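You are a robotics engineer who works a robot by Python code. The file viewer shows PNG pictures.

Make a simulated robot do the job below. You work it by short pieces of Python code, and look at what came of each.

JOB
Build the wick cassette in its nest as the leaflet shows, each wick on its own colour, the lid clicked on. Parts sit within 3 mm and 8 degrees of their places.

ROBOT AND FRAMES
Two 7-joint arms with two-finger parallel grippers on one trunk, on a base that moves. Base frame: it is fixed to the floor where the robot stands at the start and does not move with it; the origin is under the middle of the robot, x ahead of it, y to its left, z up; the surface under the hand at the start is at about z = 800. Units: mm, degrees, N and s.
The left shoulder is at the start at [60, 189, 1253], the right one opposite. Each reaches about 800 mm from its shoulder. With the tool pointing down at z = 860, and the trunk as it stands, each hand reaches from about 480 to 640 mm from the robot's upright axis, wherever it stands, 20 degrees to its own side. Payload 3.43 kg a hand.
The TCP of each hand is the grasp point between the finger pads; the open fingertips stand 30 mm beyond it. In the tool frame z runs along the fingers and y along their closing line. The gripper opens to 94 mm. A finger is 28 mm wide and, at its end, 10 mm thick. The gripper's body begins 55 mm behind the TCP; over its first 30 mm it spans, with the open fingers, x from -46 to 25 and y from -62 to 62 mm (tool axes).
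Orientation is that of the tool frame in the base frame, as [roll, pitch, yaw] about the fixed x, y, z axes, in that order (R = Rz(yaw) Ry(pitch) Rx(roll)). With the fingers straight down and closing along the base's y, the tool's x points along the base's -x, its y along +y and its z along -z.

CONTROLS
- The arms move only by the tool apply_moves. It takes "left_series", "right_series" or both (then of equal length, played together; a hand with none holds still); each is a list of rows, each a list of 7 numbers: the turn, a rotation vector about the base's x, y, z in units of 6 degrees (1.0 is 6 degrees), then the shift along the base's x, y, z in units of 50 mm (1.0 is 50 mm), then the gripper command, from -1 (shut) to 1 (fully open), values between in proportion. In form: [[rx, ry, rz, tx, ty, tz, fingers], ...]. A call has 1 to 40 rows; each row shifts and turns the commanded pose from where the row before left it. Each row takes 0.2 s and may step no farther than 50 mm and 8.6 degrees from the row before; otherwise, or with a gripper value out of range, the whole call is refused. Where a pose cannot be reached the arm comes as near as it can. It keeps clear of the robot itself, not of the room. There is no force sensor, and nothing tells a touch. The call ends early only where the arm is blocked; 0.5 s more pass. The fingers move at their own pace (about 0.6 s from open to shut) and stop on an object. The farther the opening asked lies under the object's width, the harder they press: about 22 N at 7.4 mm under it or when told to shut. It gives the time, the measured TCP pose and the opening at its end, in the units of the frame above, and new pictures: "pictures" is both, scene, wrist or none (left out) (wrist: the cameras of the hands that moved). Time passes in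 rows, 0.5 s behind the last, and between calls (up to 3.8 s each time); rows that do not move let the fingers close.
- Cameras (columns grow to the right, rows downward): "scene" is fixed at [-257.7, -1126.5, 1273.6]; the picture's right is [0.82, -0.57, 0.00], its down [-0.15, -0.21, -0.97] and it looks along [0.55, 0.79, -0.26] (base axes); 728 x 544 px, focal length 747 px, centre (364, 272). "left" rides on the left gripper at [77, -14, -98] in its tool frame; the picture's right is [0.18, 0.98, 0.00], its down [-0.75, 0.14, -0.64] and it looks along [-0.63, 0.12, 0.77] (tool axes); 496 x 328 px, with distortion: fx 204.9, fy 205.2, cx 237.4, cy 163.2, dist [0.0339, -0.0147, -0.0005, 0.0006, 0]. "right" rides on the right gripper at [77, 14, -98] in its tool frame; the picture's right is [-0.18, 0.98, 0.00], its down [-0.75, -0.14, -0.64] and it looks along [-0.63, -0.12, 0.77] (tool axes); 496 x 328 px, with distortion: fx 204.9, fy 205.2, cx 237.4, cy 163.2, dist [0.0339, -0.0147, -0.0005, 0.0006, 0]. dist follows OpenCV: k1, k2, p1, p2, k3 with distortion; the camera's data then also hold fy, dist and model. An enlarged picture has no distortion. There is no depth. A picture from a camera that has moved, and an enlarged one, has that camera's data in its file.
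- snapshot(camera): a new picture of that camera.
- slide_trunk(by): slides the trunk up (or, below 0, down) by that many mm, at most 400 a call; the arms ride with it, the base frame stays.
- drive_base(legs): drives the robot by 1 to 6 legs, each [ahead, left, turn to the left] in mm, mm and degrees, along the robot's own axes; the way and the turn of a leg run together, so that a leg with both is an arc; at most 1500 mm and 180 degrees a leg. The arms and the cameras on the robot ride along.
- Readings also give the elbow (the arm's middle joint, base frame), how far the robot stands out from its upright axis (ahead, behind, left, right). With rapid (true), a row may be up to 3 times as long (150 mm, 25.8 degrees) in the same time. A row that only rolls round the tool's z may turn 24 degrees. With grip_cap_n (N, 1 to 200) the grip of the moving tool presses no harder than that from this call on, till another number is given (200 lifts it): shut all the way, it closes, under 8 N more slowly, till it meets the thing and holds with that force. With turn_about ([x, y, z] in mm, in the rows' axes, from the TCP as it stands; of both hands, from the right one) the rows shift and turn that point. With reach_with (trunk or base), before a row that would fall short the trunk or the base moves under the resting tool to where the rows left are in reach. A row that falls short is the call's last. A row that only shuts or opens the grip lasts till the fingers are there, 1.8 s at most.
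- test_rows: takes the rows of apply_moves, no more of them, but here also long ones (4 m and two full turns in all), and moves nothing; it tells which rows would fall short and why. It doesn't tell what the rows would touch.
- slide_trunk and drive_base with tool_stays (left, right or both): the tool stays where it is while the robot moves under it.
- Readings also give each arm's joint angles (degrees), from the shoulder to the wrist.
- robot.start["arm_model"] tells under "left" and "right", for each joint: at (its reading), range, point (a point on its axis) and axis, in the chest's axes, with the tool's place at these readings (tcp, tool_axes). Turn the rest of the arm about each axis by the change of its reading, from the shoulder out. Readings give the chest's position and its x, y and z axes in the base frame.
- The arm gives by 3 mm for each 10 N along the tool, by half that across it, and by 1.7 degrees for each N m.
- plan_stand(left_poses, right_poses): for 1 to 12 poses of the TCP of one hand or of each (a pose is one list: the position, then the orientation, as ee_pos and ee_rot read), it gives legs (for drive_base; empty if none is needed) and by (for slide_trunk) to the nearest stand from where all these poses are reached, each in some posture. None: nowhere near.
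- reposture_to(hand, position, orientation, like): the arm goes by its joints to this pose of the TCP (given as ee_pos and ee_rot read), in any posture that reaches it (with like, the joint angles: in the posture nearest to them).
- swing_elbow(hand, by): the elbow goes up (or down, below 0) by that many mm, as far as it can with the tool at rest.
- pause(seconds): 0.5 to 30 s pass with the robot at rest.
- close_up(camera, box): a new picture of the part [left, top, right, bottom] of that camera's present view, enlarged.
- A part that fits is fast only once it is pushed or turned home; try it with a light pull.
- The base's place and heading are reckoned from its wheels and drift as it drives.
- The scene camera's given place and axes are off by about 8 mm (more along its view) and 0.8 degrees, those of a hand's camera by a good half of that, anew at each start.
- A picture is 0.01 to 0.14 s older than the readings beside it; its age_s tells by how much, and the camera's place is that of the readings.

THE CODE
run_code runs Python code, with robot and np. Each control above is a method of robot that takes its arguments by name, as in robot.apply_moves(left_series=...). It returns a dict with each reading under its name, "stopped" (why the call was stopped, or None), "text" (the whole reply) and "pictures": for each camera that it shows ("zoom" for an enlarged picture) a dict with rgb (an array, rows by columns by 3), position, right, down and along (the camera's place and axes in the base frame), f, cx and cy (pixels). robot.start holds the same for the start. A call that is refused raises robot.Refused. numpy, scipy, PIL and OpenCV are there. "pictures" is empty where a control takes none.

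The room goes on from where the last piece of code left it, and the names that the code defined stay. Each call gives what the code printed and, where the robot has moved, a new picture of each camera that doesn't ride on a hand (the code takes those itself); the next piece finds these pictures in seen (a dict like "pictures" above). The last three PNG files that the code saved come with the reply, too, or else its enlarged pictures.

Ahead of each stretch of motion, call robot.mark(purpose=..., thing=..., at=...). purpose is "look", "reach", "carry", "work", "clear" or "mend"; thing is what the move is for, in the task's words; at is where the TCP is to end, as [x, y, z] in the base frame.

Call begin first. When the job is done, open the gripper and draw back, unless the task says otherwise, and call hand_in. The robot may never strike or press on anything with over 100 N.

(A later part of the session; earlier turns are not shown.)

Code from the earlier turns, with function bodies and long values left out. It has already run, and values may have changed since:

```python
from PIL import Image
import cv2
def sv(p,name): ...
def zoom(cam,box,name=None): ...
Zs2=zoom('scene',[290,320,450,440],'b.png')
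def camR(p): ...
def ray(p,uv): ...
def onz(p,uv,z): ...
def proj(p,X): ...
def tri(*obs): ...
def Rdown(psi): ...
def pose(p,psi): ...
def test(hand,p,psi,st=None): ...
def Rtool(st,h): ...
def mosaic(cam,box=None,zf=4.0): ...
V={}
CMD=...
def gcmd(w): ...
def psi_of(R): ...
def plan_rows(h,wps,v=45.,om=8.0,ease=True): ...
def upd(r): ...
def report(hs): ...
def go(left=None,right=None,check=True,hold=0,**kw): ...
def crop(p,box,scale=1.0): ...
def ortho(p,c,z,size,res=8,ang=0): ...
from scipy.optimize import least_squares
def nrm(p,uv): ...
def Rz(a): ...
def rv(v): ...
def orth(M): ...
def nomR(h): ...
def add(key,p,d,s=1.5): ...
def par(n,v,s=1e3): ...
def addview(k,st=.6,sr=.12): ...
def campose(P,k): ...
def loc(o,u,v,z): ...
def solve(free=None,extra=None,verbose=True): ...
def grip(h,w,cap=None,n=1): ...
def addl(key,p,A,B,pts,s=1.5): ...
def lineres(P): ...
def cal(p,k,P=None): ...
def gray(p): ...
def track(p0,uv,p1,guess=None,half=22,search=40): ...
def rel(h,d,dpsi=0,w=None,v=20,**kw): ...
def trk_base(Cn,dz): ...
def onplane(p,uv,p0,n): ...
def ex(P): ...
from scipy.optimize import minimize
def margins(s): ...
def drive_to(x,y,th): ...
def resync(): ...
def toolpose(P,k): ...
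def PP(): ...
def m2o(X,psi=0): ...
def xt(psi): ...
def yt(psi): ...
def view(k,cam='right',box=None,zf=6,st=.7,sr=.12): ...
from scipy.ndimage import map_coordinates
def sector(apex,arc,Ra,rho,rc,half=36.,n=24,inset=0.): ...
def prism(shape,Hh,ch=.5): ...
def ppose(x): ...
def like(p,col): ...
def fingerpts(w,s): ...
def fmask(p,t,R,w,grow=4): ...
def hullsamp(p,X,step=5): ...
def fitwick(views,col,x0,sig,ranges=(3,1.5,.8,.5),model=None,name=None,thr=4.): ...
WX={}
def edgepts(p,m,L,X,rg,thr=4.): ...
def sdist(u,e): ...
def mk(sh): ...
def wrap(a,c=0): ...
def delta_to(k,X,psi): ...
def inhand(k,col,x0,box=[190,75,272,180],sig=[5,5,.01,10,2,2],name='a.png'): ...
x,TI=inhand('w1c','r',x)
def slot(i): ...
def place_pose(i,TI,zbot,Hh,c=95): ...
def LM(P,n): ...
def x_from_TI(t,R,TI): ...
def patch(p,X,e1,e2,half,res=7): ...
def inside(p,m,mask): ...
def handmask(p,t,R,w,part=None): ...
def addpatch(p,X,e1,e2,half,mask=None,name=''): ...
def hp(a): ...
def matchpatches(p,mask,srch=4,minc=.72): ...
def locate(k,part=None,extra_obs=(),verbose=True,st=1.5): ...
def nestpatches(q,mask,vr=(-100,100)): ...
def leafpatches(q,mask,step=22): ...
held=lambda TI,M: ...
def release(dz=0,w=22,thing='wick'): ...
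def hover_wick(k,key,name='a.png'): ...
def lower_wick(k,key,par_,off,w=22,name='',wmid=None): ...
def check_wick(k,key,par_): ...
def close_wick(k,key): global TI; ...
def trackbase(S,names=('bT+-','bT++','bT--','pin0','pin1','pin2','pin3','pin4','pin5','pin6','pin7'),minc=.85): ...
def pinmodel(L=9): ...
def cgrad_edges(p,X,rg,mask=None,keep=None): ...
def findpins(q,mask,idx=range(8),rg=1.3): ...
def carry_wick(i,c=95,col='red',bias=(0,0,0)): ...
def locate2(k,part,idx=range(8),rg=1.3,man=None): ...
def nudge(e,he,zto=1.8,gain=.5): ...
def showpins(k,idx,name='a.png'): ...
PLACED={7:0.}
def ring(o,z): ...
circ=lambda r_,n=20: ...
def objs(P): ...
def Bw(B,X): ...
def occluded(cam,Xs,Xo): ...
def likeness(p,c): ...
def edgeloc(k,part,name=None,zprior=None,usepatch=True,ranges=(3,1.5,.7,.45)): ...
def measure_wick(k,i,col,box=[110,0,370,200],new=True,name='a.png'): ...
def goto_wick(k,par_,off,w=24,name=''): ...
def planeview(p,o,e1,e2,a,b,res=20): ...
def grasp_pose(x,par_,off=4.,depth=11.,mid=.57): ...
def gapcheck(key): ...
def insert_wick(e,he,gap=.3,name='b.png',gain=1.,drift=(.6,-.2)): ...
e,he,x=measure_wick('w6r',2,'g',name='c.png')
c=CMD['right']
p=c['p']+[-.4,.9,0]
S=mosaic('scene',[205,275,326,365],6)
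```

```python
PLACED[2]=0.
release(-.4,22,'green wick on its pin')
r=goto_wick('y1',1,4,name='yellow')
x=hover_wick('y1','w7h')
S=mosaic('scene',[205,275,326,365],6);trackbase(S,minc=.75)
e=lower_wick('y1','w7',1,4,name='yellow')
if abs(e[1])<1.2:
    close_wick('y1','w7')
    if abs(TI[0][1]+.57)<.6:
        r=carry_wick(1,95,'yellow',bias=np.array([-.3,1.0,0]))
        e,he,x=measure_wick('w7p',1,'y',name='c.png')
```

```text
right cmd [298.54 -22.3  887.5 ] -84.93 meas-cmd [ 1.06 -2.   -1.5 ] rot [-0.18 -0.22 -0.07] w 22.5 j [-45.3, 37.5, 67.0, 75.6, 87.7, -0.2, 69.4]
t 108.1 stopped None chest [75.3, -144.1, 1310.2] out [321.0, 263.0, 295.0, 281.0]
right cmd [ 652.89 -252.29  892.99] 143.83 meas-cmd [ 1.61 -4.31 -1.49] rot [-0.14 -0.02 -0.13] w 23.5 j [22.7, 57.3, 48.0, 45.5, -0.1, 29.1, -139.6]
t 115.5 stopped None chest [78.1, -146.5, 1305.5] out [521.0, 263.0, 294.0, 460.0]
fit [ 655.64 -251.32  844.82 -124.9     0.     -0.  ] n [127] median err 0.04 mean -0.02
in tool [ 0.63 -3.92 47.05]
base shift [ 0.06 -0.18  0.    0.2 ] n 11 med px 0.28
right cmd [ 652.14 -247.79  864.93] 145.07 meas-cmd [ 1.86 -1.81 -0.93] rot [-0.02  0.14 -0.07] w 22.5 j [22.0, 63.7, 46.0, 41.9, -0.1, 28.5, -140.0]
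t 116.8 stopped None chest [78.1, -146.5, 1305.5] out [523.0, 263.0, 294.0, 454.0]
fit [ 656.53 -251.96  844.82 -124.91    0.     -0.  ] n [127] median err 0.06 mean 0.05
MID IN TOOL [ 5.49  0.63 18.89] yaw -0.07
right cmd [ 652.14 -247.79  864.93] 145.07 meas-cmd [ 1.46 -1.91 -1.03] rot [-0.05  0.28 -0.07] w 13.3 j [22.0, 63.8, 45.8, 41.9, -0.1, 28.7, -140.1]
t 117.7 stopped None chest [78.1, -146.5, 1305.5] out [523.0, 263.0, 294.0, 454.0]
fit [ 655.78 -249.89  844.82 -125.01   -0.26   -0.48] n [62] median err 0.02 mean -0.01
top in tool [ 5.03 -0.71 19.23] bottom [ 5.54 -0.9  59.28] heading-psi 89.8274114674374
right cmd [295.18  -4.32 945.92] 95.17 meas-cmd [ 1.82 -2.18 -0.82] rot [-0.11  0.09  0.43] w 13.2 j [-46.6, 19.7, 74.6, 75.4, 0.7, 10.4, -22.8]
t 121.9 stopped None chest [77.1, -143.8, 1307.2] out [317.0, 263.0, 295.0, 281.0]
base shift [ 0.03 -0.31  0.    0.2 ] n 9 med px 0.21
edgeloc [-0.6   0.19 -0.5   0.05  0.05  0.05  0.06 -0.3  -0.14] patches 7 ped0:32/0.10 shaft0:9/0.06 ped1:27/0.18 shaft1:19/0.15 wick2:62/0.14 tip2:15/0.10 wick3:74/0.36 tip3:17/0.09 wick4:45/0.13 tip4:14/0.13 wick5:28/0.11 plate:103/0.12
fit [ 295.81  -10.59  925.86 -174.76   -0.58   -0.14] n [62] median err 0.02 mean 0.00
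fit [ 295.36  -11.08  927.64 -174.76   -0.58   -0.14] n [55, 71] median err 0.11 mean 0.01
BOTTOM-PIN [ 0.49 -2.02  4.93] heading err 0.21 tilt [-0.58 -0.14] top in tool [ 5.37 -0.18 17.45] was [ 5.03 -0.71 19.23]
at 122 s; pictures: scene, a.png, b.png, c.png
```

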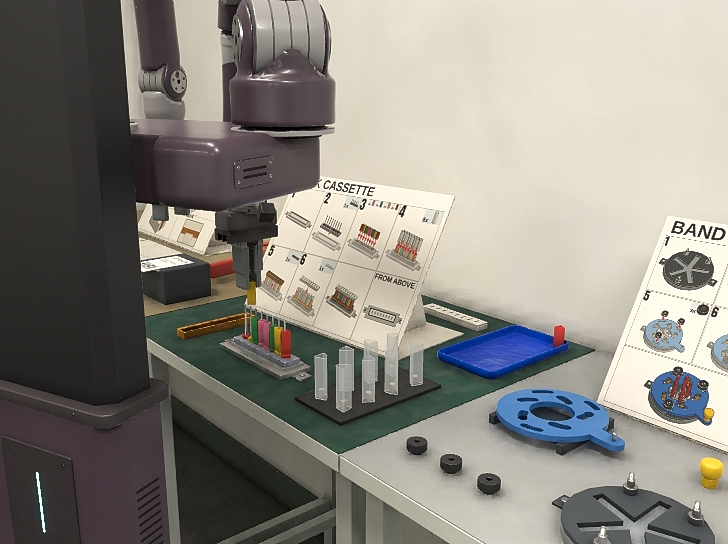

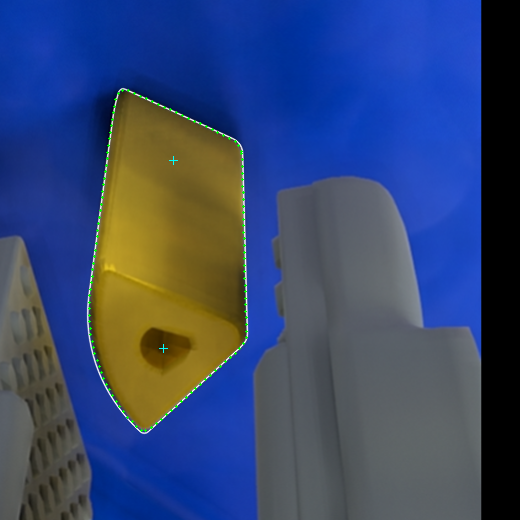

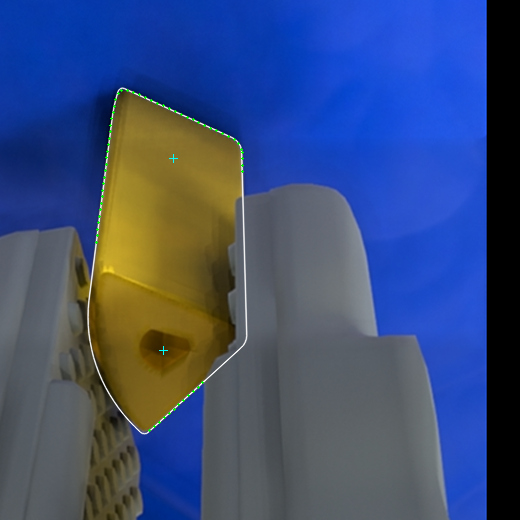

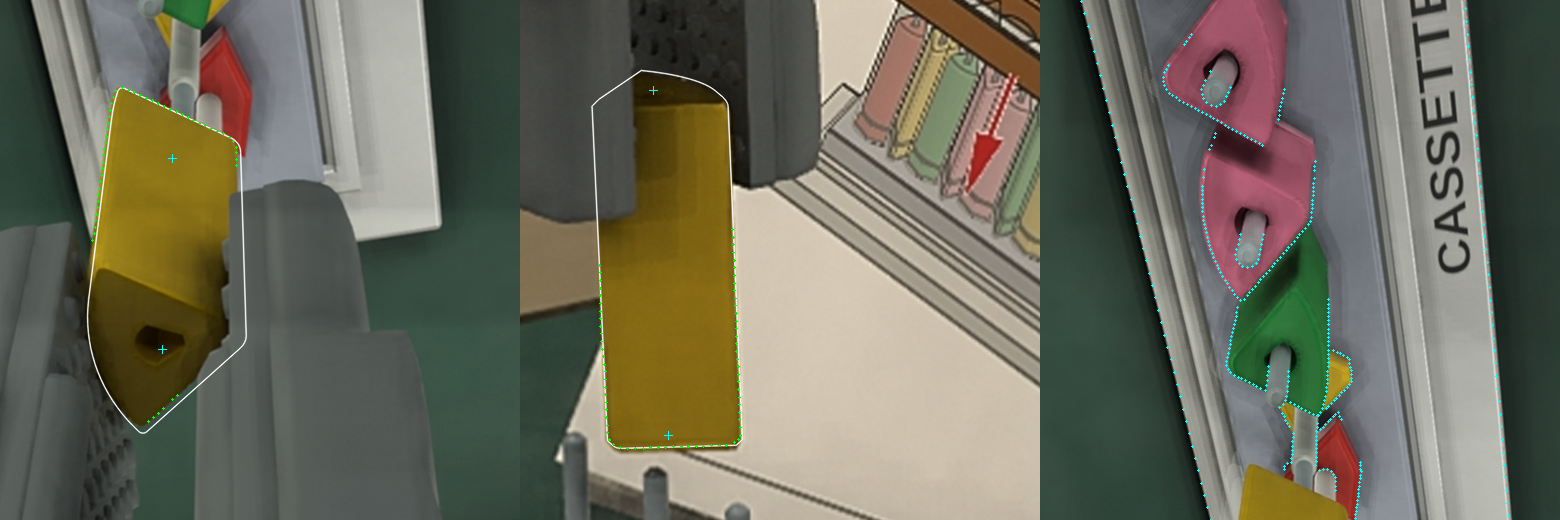

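```python
r=nudge(e,he,2.2,.1)
e,he,x=measure_wick('w7q',1,'y',name='c.png')
```

```text
right cmd [294.67  -2.2  943.19] 95.17 meas-cmd [ 1.13 -2.   -1.69] rot [-0.11  0.09  0.43] w 13.2 j [-46.9, 20.8, 74.4, 74.6, 0.7, 10.4, -22.5]
t 122.8 stopped None chest [77.0, -143.9, 1307.2] out [317.0, 263.0, 295.0, 281.0]
base shift [ 0.02 -0.33  0.    0.19] n 9 med px 0.16
edgeloc [ 0.1  -0.6  -0.18  0.06  0.01  0.04  0.08 -0.28 -0.12] patches 6 ped0:28/0.11 shaft0:12/0.07 ped1:28/0.20 shaft1:20/0.18 wick2:62/0.18 tip2:14/0.19 wick3:84/0.29 tip3:17/0.19 wick4:76/0.17 tip4:13/0.25 wick5:24/0.17 plate:101/0.23
fit [ 294.75   -9.06  922.42 -174.72   -0.55   -0.21] n [62] median err 0.01 mean 0.00
fit [ 294.47   -9.64  924.2  -174.72   -0.55   -0.21] n [60, 71] median err 0.10 mean 0.03
BOTTOM-PIN [-0.36 -0.56  1.5 ] heading err 0.24 tilt [-0.55 -0.21] top in tool [ 5.5  -0.31 17.45] was [ 5.03 -0.71 19.23]
at 123 s; pictures: scene, c.png
```

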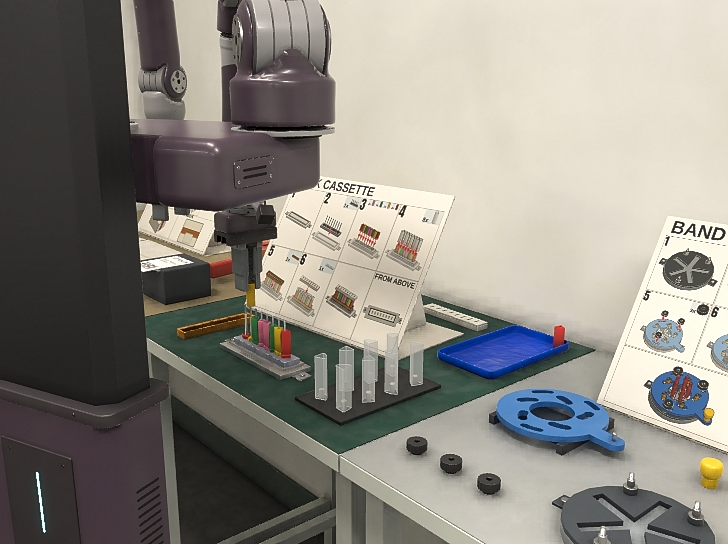

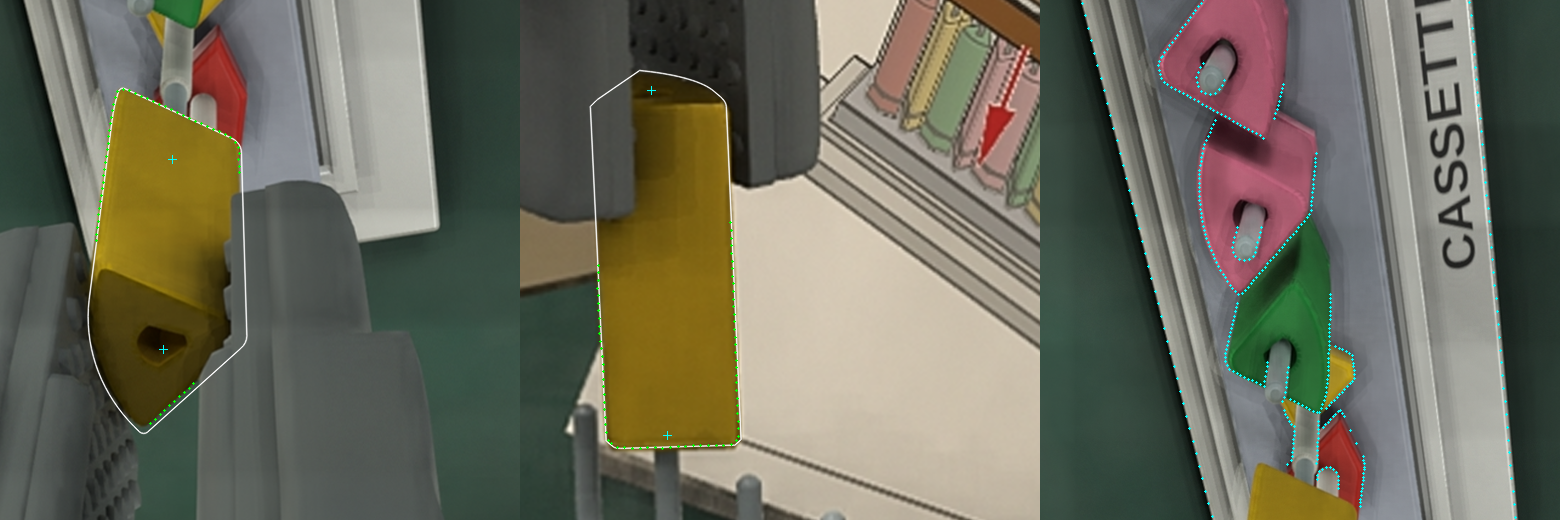

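```python
insert_wick(e,he,drift=(0,0),gain=.8)
```

```text
right cmd [294.96  -1.75 885.64] 95.17 meas-cmd [ 0.94 -2.25  0.36] rot [ 0.01 -0.1  -0.17] w 13.2 j [-47.2, 34.2, 74.3, 65.1, -0.4, 6.2, -20.7]
t 125.1 stopped None chest [77.0, -143.8, 1307.3] out [317.0, 263.0, 295.0, 281.0]
base shift [-0.21  0.4   0.    0.21] n 8 med px 0.28
at 125 s; pictures: scene, b.png
```

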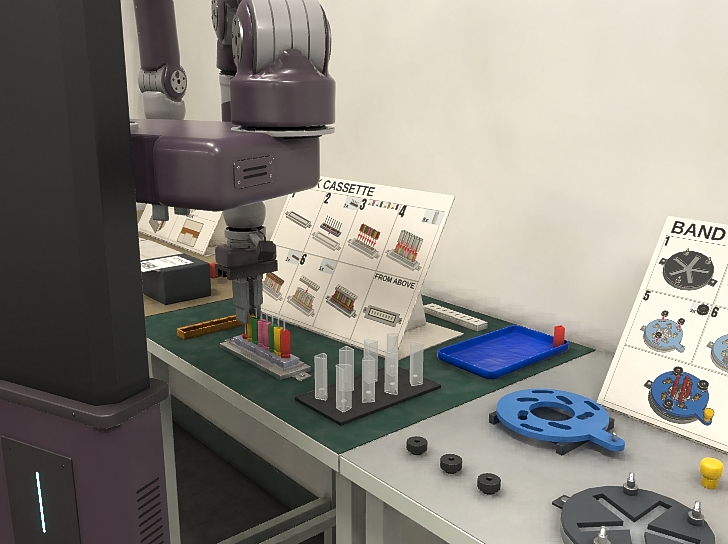

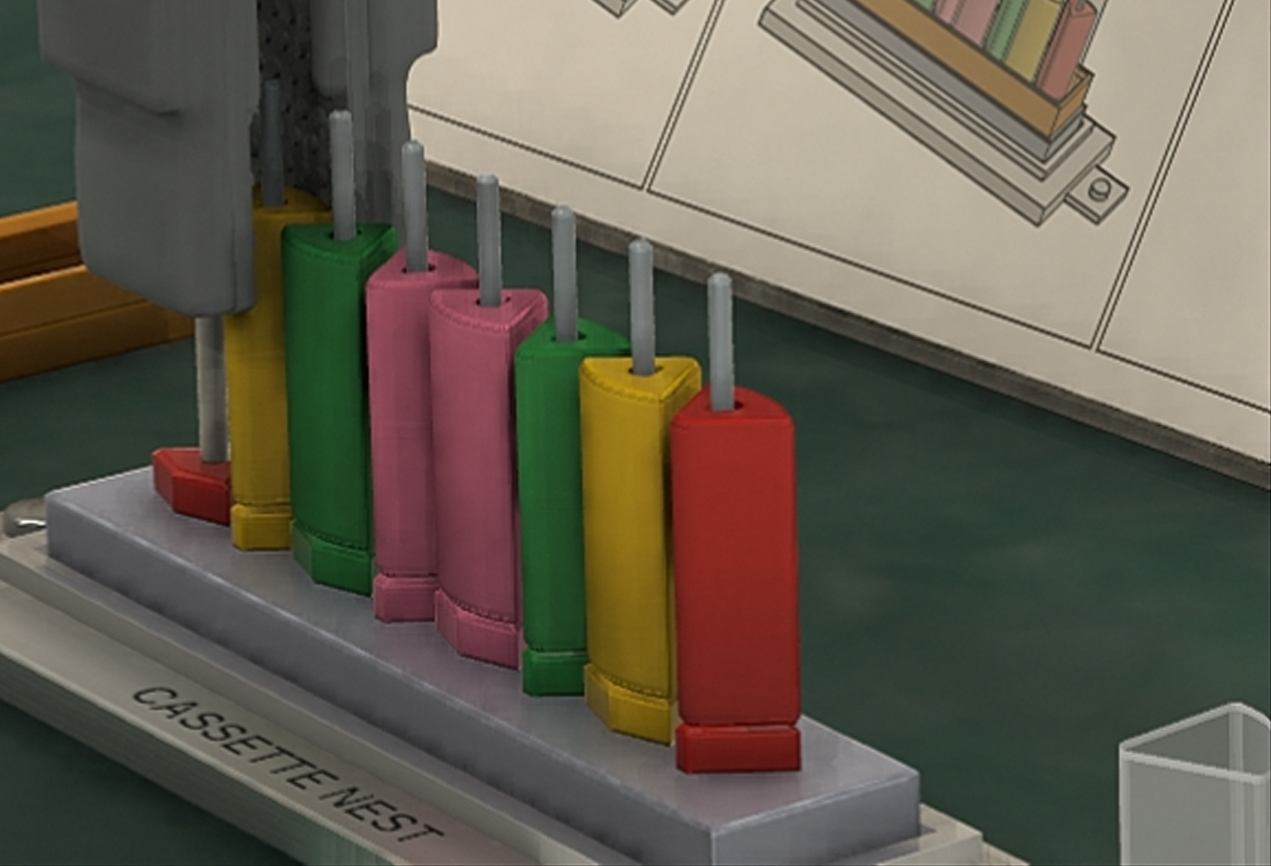

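```python
PLACED[1]=0.
release(-.4,22,'yellow wick on its pin')
WX['r2'][:2]+=[-1.5,2]
r=goto_wick('r2',-1,4,name='red')
x=hover_wick('r2','w8h')
S=mosaic('scene',[205,275,326,365],6);trackbase(S,minc=.75)
sv(robot.snapshot(camera='right')['pictures']['right'],'b.png')
```

```text
right cmd [294.96  -1.75 885.24] 95.17 meas-cmd [ 0.34 -3.45 -0.94] rot [-0.09 -0.11 -0.17] w 22.0 j [-47.2, 34.4, 74.3, 65.0, -0.4, 6.1, -20.7]
t 125.8 stopped None chest [77.1, -143.7, 1307.2] out [317.0, 263.0, 295.0, 280.0]
right cmd [ 735.88 -309.45  892.99] 118.18 meas-cmd [-0.28 -2.35 -0.29] rot [0.18 0.09 0.02] w 23.5 j [29.5, 97.5, -17.2, 59.6, 0.3, 40.1, -121.1]
t 131.0 stopped None chest [78.3, -146.0, 1312.9] out [569.0, 263.0, 293.0, 551.0]
fit [ 738.48 -312.57  844.89   28.33    0.     -0.  ] n [126] median err 0.03 mean -0.01
in tool [ 4.66 -2.47 47.89]
base shift [-0.13  0.65  0.    0.19] n 11 med px 0.22
at 131 s; pictures: scene, a.png, b.png
```

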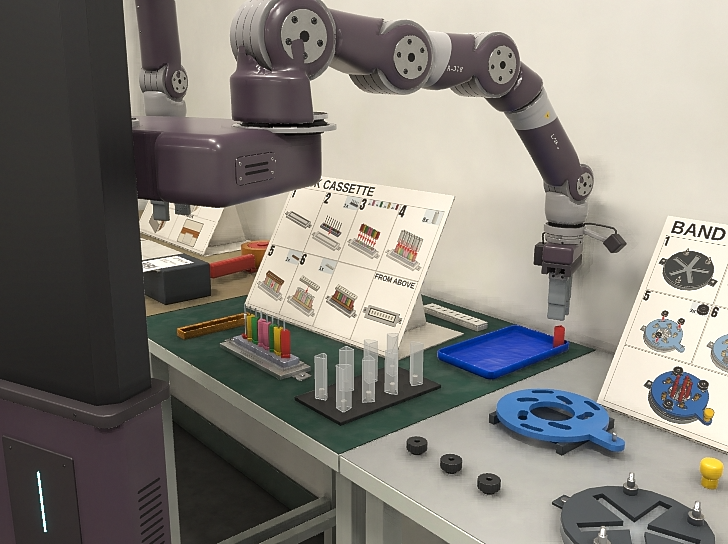

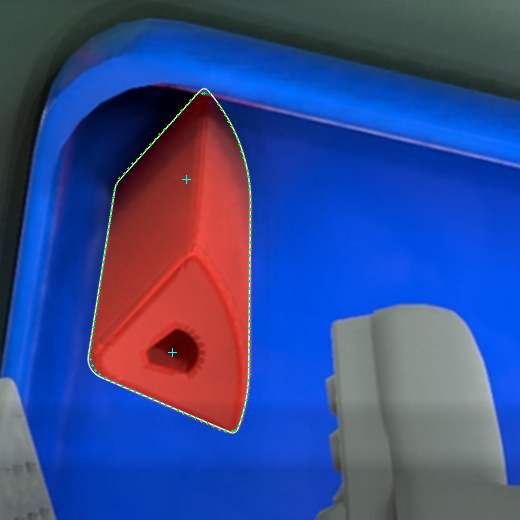

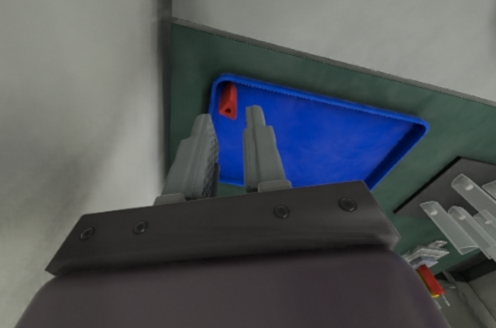

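```python
e=lower_wick('r2','w8',-1,4,name='red')
if abs(e[1])<1.2:
    close_wick('r2','w8')
    if abs(TI[0][1]-.57)<.6:
        r=carry_wick(0,95,'red',bias=np.array([-.3,1.8,0]))
        e,he,x=measure_wick('w8p',0,'r',name='c.png')
```

```text
right cmd [ 738.8  -308.44  864.08] 118.14 meas-cmd [ 0.5  -3.46 -1.38] rot [-0.01  0.22 -0.04] w 21.1 j [29.4, 105.0, -16.9, 48.3, -0.1, 43.6, -120.6]
t 132.1 stopped None chest [78.3, -146.1, 1312.9] out [573.0, 263.0, 293.0, 551.0]
fit [ 738.38 -312.39  844.89   27.78    0.     -0.  ] n [103] median err 0.04 mean 0.02
MID IN TOOL [ 3.54  0.39 18.56] yaw -0.48
right cmd [ 738.8  -308.44  864.08] 118.14 meas-cmd [ 0.5  -3.26 -0.98] rot [ 0.04  0.36 -0.04] w 13.5 j [29.4, 105.2, -16.9, 47.9, 0.0, 44.1, -120.7]
t 133.1 stopped None chest [78.1, -145.9, 1312.9] out [573.0, 263.0, 294.0, 552.0]
fit [ 739.27 -313.42  844.89   27.98   -0.05    0.  ] n [62] median err 0.02 mean 0.00
top in tool [ 4.04  0.73 18.76] bottom [ 4.21  0.53 58.81] heading-psi -90.2852518371881
right cmd [295.06  13.11 945.46] 95.27 meas-cmd [ 1.14 -2.81 -1.56] rot [ 0.   -0.   -0.17] w 13.4 j [-47.8, 60.2, 6.0, 119.1, 0.0, -5.4, -20.5]
t 137.9 stopped None chest [76.8, -145.0, 1312.1] out [339.0, 263.0, 296.0, 280.0]
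base shift [-0.15  0.61  0.    0.2 ] n 10 med px 0.22
edgeloc [-0.35  1.3   0.19  0.05  0.01  0.09 -0.01 -0.35 -0.07] patches 7 ped0:27/0.11 shaft0:34/0.09 wick1:76/0.06 tip1:22/0.04 wick2:61/0.08 tip2:13/0.06 wick3:87/0.08 tip3:16/0.10 wick4:36/0.14 plate:97/0.08
fit [292.85   7.59 926.34   4.96  -0.01  -0.3 ] n [63] median err 0.02 mean 0.00
fit [292.76   7.6  926.48   4.96  -0.01  -0.3 ] n [63, 71] median err 0.07 mean 0.02
BOTTOM-PIN [-0.19 -0.81  3.77] heading err -0.13 tilt [-0.01 -0.3 ] top in tool [ 4.05  0.83 18.62] was [ 4.04  0.73 18.76]
at 138 s; pictures: scene, a.png, b.png, c.png
```

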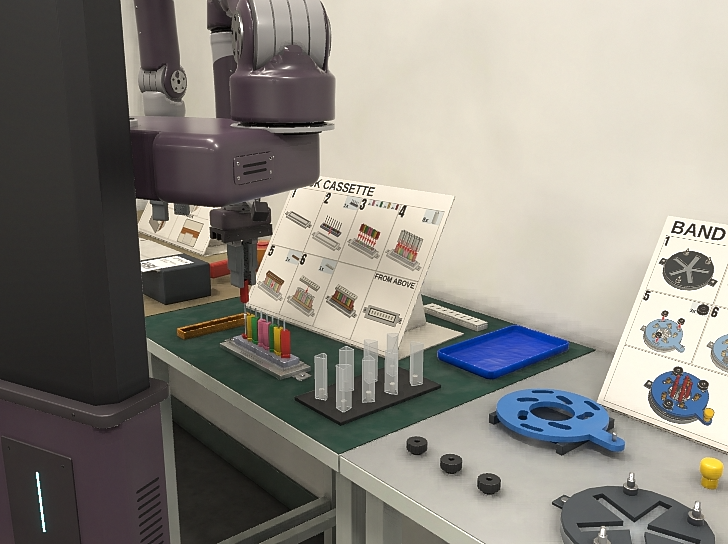

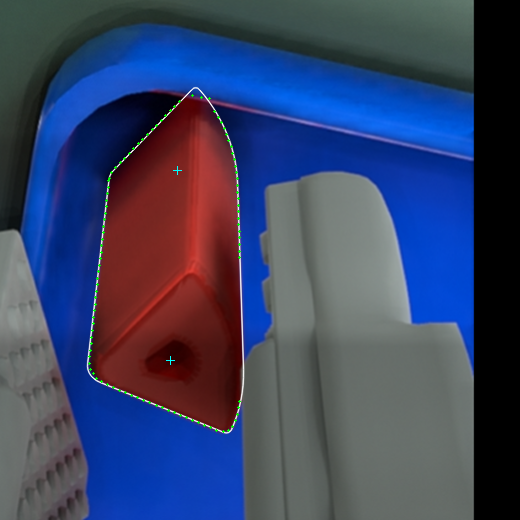

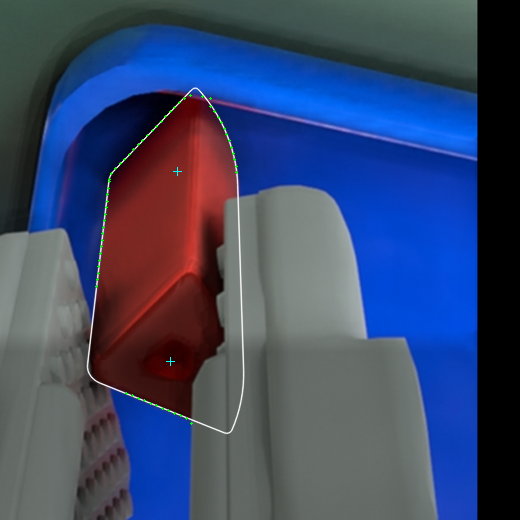

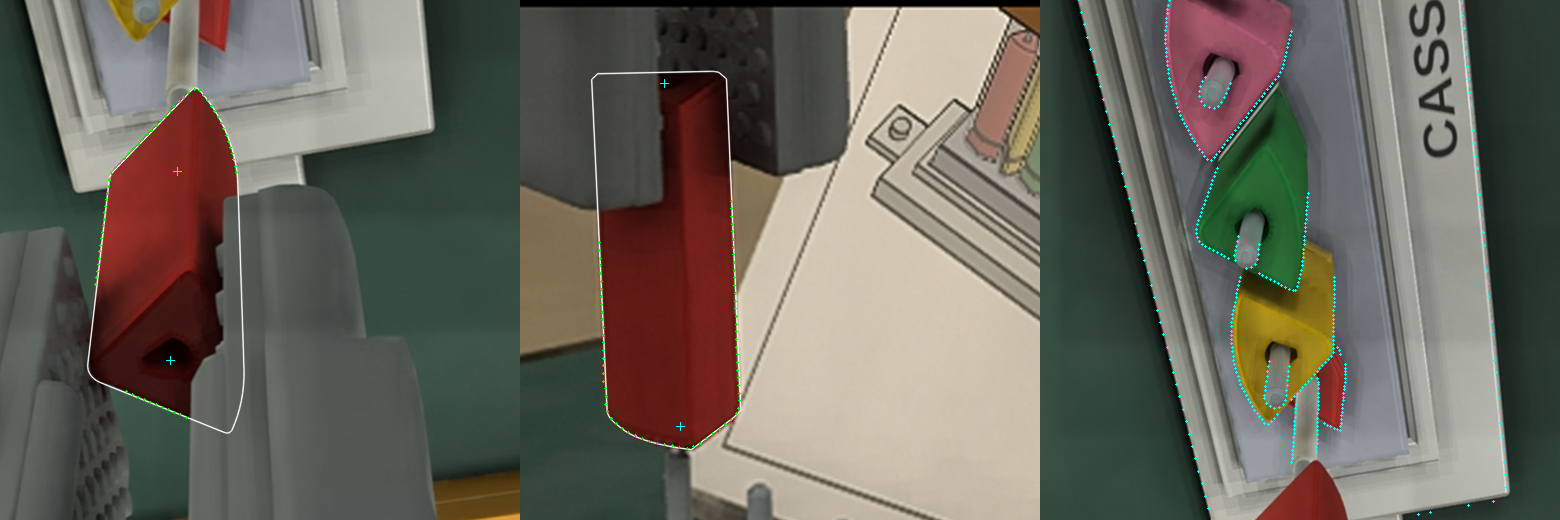

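```python
insert_wick(e,he,drift=(0,0),gain=1.)
```

```text
right cmd [295.24  13.91 885.64] 95.27 meas-cmd [ 2.06 -1.81  0.46] rot [-0.09 -0.11 -0.27] w 13.4 j [-47.9, 70.6, 7.7, 109.8, 0.6, -8.0, -20.9]
t 140.5 stopped None chest [76.5, -145.3, 1312.2] out [345.0, 263.0, 295.0, 280.0]
base shift [-0.02  0.25  0.    0.08] n 8 med px 0.32
at 141 s; pictures: scene, b.png
```

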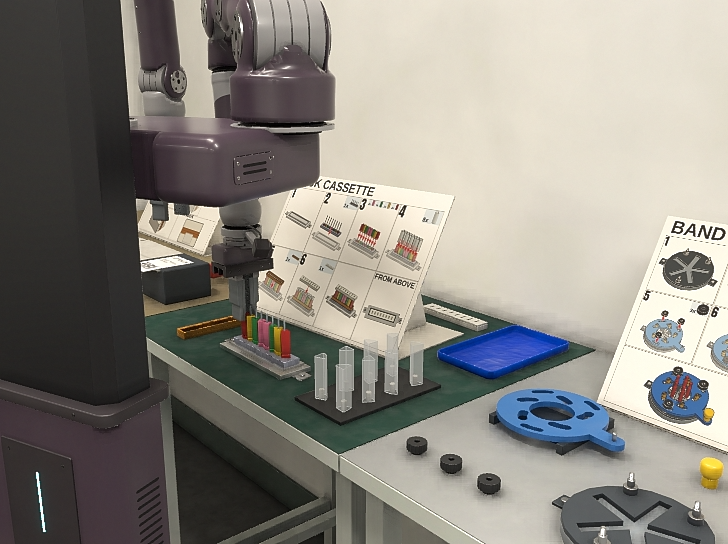

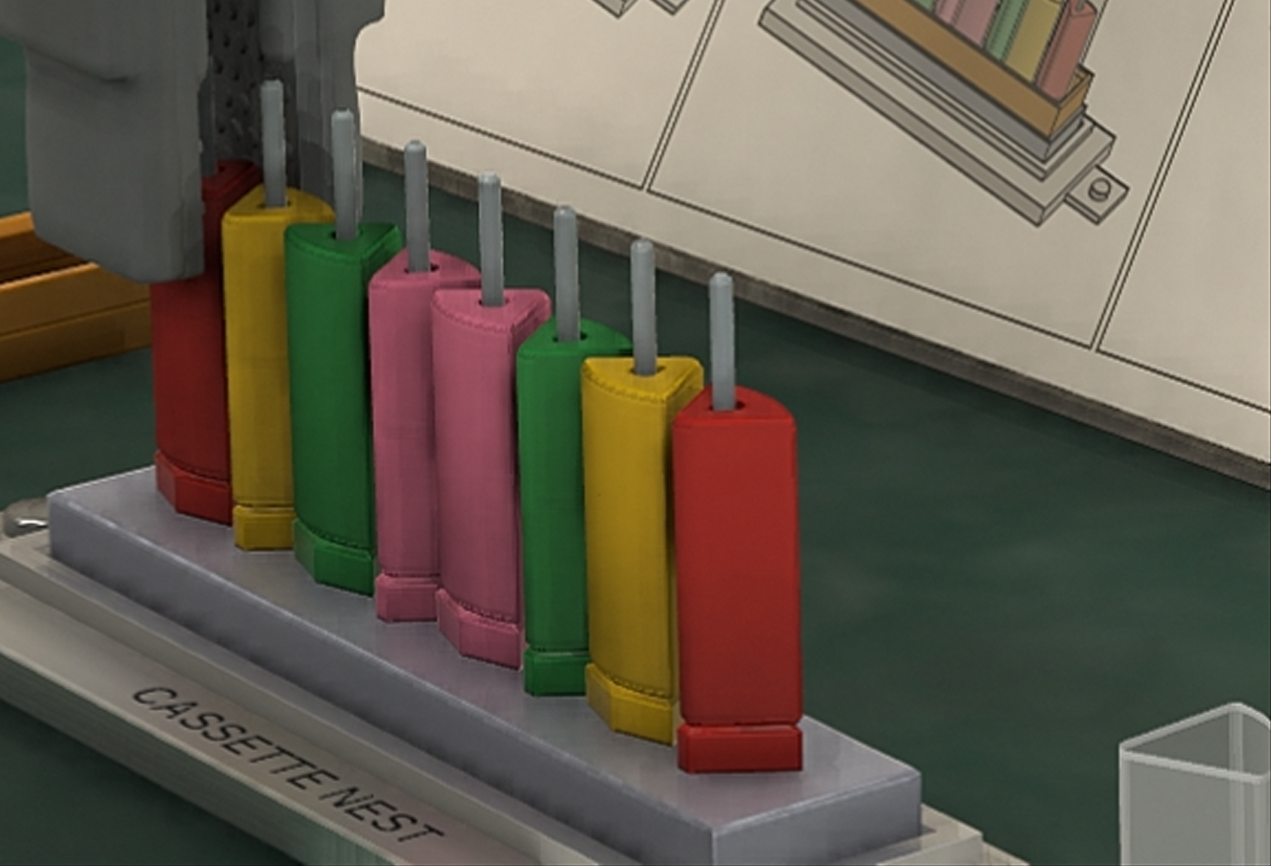

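```python
PLACED[0]=0.
P=PP();qs=cal(V['S0'],'S');qR=cal(V['R0'],'R0');qL=cal(V['L0'],'L0');qR1=cal(V['R1'],'R1')
def resamp(o,step):
    o=np.vstack([o,o[:1]]);s=np.r_[0,np.cumsum(np.linalg.norm(np.diff(o,axis=0),axis=1))];u=np.arange(0,s[-1]-step/2,step);return np.c_[np.interp(u,s,o[:,0]),np.interp(u,s,o[:,1])]
def ridge(p,sig):
    key='ridge%.1f'%sig
    if key not in p:
        g=np.log(cv2.cvtColor(p['rgb'],cv2.COLOR_RGB2GRAY).astype(np.float32)+25);g=cv2.GaussianBlur(g,(0,0),sig)
        p[key]=[cv2.Sobel(g,-1,a,b,ksize=3)/4*sig**2*100 for a,b in((2,0),(1,1),(0,2))]
    return p[key]
def ridgeat(Hs,pp,n):
    h=[map_coordinates(a,[pp[...,1],pp[...,0]],order=1,mode='nearest') for a in Hs];return -(h[0]*n[...,0]**2+2*h[1]*n[...,0]*n[...,1]+h[2]*n[...,1]**2)
def rims(sh,n=90):
    o=sector(*sh[:6]);o=np.vstack([o,o[:1]]);s=np.r_[0,np.cumsum(np.linalg.norm(np.diff(o,axis=0),axis=1))];u=np.linspace(0,s[-1],n,endpoint=False)
    o=np.c_[np.interp(u,s,o[:,0]),np.interp(u,s,o[:,1])];return np.stack([ring(o,0),ring(o,-sh[6])])
def rimproj(p,M,x):
    t,R=ppose(x);u=proj(p,t+M@R.T);d=np.roll(u,-1,1)-np.roll(u,1,1);n=np.stack([d[...,1],-d[...,0]],-1);return u,n/np.linalg.norm(n,axis=-1,keepdims=True)
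def scale_of(p,x): return p['f']/((np.array(x[:3])-[0,0,30]-p['position'])@p['along'])
def rimscore(views,M,x,sigmm):
    s=0
    for p,m in views:
        u,n=rimproj(p,M,x);v=ridgeat(ridge(p,max(1.,round(sigmm*scale_of(p,x)*2)/2)),u,n)
        if m is not None: v=v*(map_coordinates(m,[u[...,1],u[...,0]],order=0,mode='nearest')==0)
        s+=np.clip(v,-2,6).mean()
    return s
SSH=np.array([9.0,7.7,18.6,2.4,.9,36,62.]);SM=rims(SSH)
pegs=np.array([onz(cal(Zs2,'S'),v,819.5)[:2] for v in [(145,311),(245,363),(257,274),(358,324),(364,239),(466,286),(465,206),(568,250)]]);print(pegs)
SX={}
for i,g in enumerate(pegs):
    vs=[(qs,None),(qR,None)];best=[]
    for a in range(-180,180,8):
        for dx in (-3,-1.5,0,1.5,3):
            for dy in (-3,-1.5,0,1.5,3):
                x=np.r_[g+[dx,dy],867.7,a,0,0];best.append((rimscore(vs,SM[:,::2],x,.9),x))
    x=max(best,key=lambda b:b[0])[1]
    for sg_ in (.7,.35):
        s=minimize(lambda y:-rimscore(vs,SM,np.r_[y[:3],y[3]*5,0,0],sg_),np.r_[x[:3],x[3]/5],method='Nelder-Mead',options=dict(initial_simplex=np.r_[x[:3],x[3]/5]+np.vstack([np.zeros(4),np.eye(4)*.6])));x=np.r_[s.x[:3],s.x[3]*5,0,0]
    SX[i]=x;print(i,x,x[:2]-g,round(-s.fun,2))
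def drawrims(p,xs,M=None,col=(255,0,0)):
    im=p['rgb'].copy()
    for x in xs:
        u,n=rimproj(p,SM if M is None else M,x)
        for a in u[:,::2].reshape(-1,2): cv2.circle(im,tuple(int(round(b*8)) for b in a),6,col,-1,cv2.LINE_AA,3)
    return im
u=proj(qs,[360,-265,840]);Image.fromarray(drawrims(crop(qs,[u[0]-370,u[1]-280,u[0]+370,u[1]+280],2),SX.values())).save('a.png')
Image.fromarray(drawrims(crop(qR,[800,130,1150,700],2),SX.values())).save('b.png')
```

```text
[[ 286.24 -250.23]
 [ 290.7  -302.11]
 [ 333.09 -246.  ]
 [ 337.17 -298.28]
 [ 380.08 -241.99]
 [ 384.38 -293.95]
 [ 426.7  -238.03]
 [ 431.45 -289.55]]
0 [ 285.33 -252.43  869.11  154.72    0.      0.  ] [-0.9 -2.2] 5.47
1 [ 289.57 -303.32  868.63 -124.24    0.      0.  ] [-1.13 -1.21] 5.53
2 [ 331.87 -248.01  868.84   60.33    0.      0.  ] [-1.22 -2.01] 4.64
3 [ 336.09 -299.89  869.21  -65.54    0.      0.  ] [-1.09 -1.61] 5.59
4 [ 378.06 -244.32  869.17 -138.89    0.      0.  ] [-2.01 -2.34] 3.98
5 [ 383.11 -295.72  869.02   25.5     0.      0.  ] [-1.27 -1.77] 4.96
6 [ 426.97 -239.56  869.06  120.04    0.      0.  ] [ 0.27 -1.53] 3.74
7 [ 431.74 -290.87  868.16 -148.17    0.      0.  ] [ 0.28 -1.32] 3.39
at 141 s; pictures: a.png, b.png
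```

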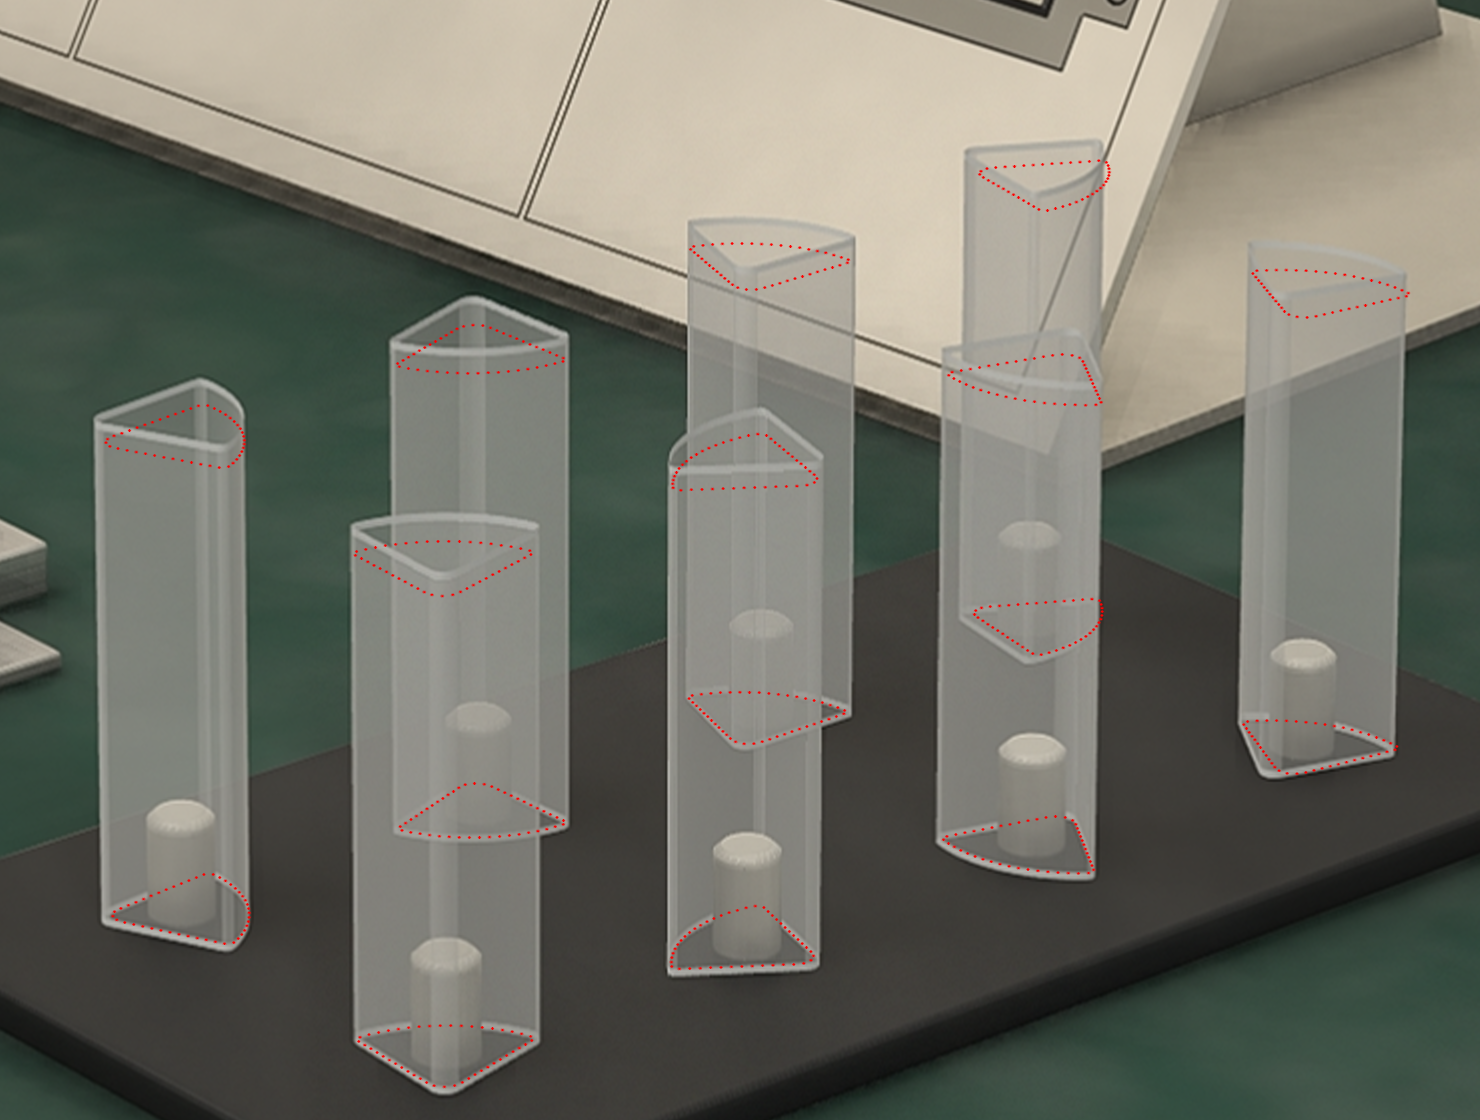

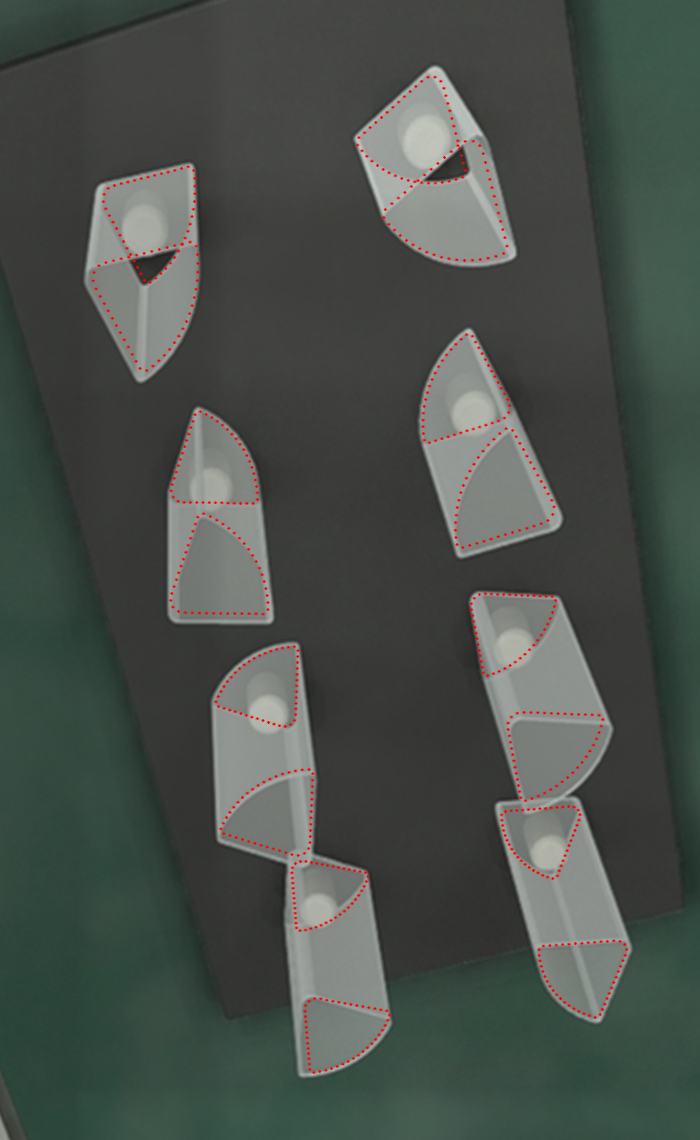

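```python
def rimpts(p,m,M,x,rg,sigmm=.3,thr=.8):
    u,n=rimproj(p,M,x);sc=scale_of(p,x);Hs=ridge(p,max(1.,round(sigmm*sc*2)/2));ss=np.arange(-rg*sc-.5,rg*sc+.51,.25);pp=u[:,:,None]+n[:,:,None]*ss[None,None,:,None]
    v=ridgeat(Hs,pp,np.broadcast_to(n[:,:,None],pp.shape));j=v.argmax(-1);vm=v.max(-1);e=u+n*ss[j][...,None];Hh,Ww=p['rgb'].shape[:2]
    ok=(vm>thr)&(j>0)&(j<len(ss)-1)&(e[...,0]>8)&(e[...,1]>10)&(e[...,0]<Ww-8)&(e[...,1]<Hh-8)
    if m is not None: ok&=map_coordinates(m,[u[...,1],u[...,0]],order=0,mode='nearest')==0
    return ok,e,n,sc,np.sqrt(np.clip(vm/5,0,1))
SSH=np.array([9.3,7.9,18.8,2.4,.7,36,64.8]);xs=np.array([np.r_[SX[i][:2],871,SX[i][3]] for i in range(8)]);VS=[qs,qR,qL,qR1]
for rg in (1.2,.8,.5):
    M=rims(SSH);D=[(i,j,rimpts(p,None,M,np.r_[xs[i],0,0],rg)) for i in range(8) for j,p in enumerate(VS)];D=[d for d in D if d[2][0].sum()>20]
    def res(y):
        M=rims(np.r_[y[:7]]);X=y[7:39].reshape(8,4);r=[]
        for i,j,(ok,e,n,sc,w) in D:
            u=proj(VS[j],X[i,:3]+(np.r_[y[39+2*j-2:39+2*j],0] if j else 0)+M@Rz(X[i,3]).T);r.append((((u-e)*n).sum(-1)*w)[ok]/sc/.12)
        return np.r_[np.concatenate(r),(y[:7]-[9.3,7.9,18.8,2.4,.7,36,64.8])/[1,1,1,.5,.2,.3,2],(y[0]-y[3]*(1-1/np.sin(np.radians(36)))-(9.3+2.4*.7)+0)*0,((y[0]-y[3])*np.sin(np.radians(36))+y[3]-5.26-(y[1]-6.5))/.02,(X[:,2]-X[:,2].mean())/.1,y[39:]/.7]
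    s=least_squares(res,np.r_[SSH,xs.ravel(),np.zeros(6)],loss='cauchy',diff_step=1e-3*0+None if False else None,jac='2-point',max_nfev=15,x_scale=1.) if False else None
    y=np.r_[SSH,xs.ravel(),np.zeros(6)]
    for it in range(4):
        r0=res(y);J=np.stack([(res(y+.02*np.eye(len(y))[k])-res(y-.02*np.eye(len(y))[k]))/.04 for k in range(len(y))],1);w=1/(1+r0**2/4);w[-23:]=1
        y=y-np.linalg.solve(J.T@(J*w[:,None]),J.T@(w*r0))
    SSH=y[:7];xs=y[7:39].reshape(8,4);print(SSH,y[39:],np.median(np.abs(r0))*.12)
print(xs);SM=rims(SSH);SH=SSH[6];SX={i:np.r_[xs[i],0,0] for i in range(8)}
u=proj(qs,[360,-265,840]);Image.fromarray(drawrims(crop(qs,[u[0]-370,u[1]-280,u[0]+370,u[1]+280],2),SX.values())).save('a.png')
o=sector(*SSH[:6]);print('half chord',o[:,1].max(),'flat dist',(SSH[0]-SSH[3])*np.sin(np.radians(SSH[5]))+SSH[3])
```

```text
[ 9.67  7.95 18.98  2.5   1.18 35.64 64.95] [-0.22 -0.65 -0.11 -0.67  0.07 -0.46] 0.12245552407074953
[ 9.85  7.94 19.27  2.22  1.45 35.94 65.05] [-0.38 -0.94 -0.27 -0.93 -0.26 -0.74] 0.10266694171713918
[ 9.88  7.99 18.81  2.28  1.49 36.05 65.11] [-0.22 -0.47 -0.   -0.29  0.26 -0.07] 0.09141926707160448
[[ 285.63 -251.25  871.45  154.9 ]
 [ 289.95 -302.89  871.49 -125.15]
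 [ 332.18 -247.27  871.5    59.57]
 [ 336.71 -298.79  871.42  -65.19]
 [ 379.26 -242.9   871.72 -140.61]
 [ 383.48 -294.99  871.44   25.46]
 [ 425.82 -239.25  872.07  119.93]
 [ 431.04 -290.4   871.3  -155.24]]
half chord 10.741352220063645 flat dist 6.752698501252759
at 141 s; pictures: a.png
```

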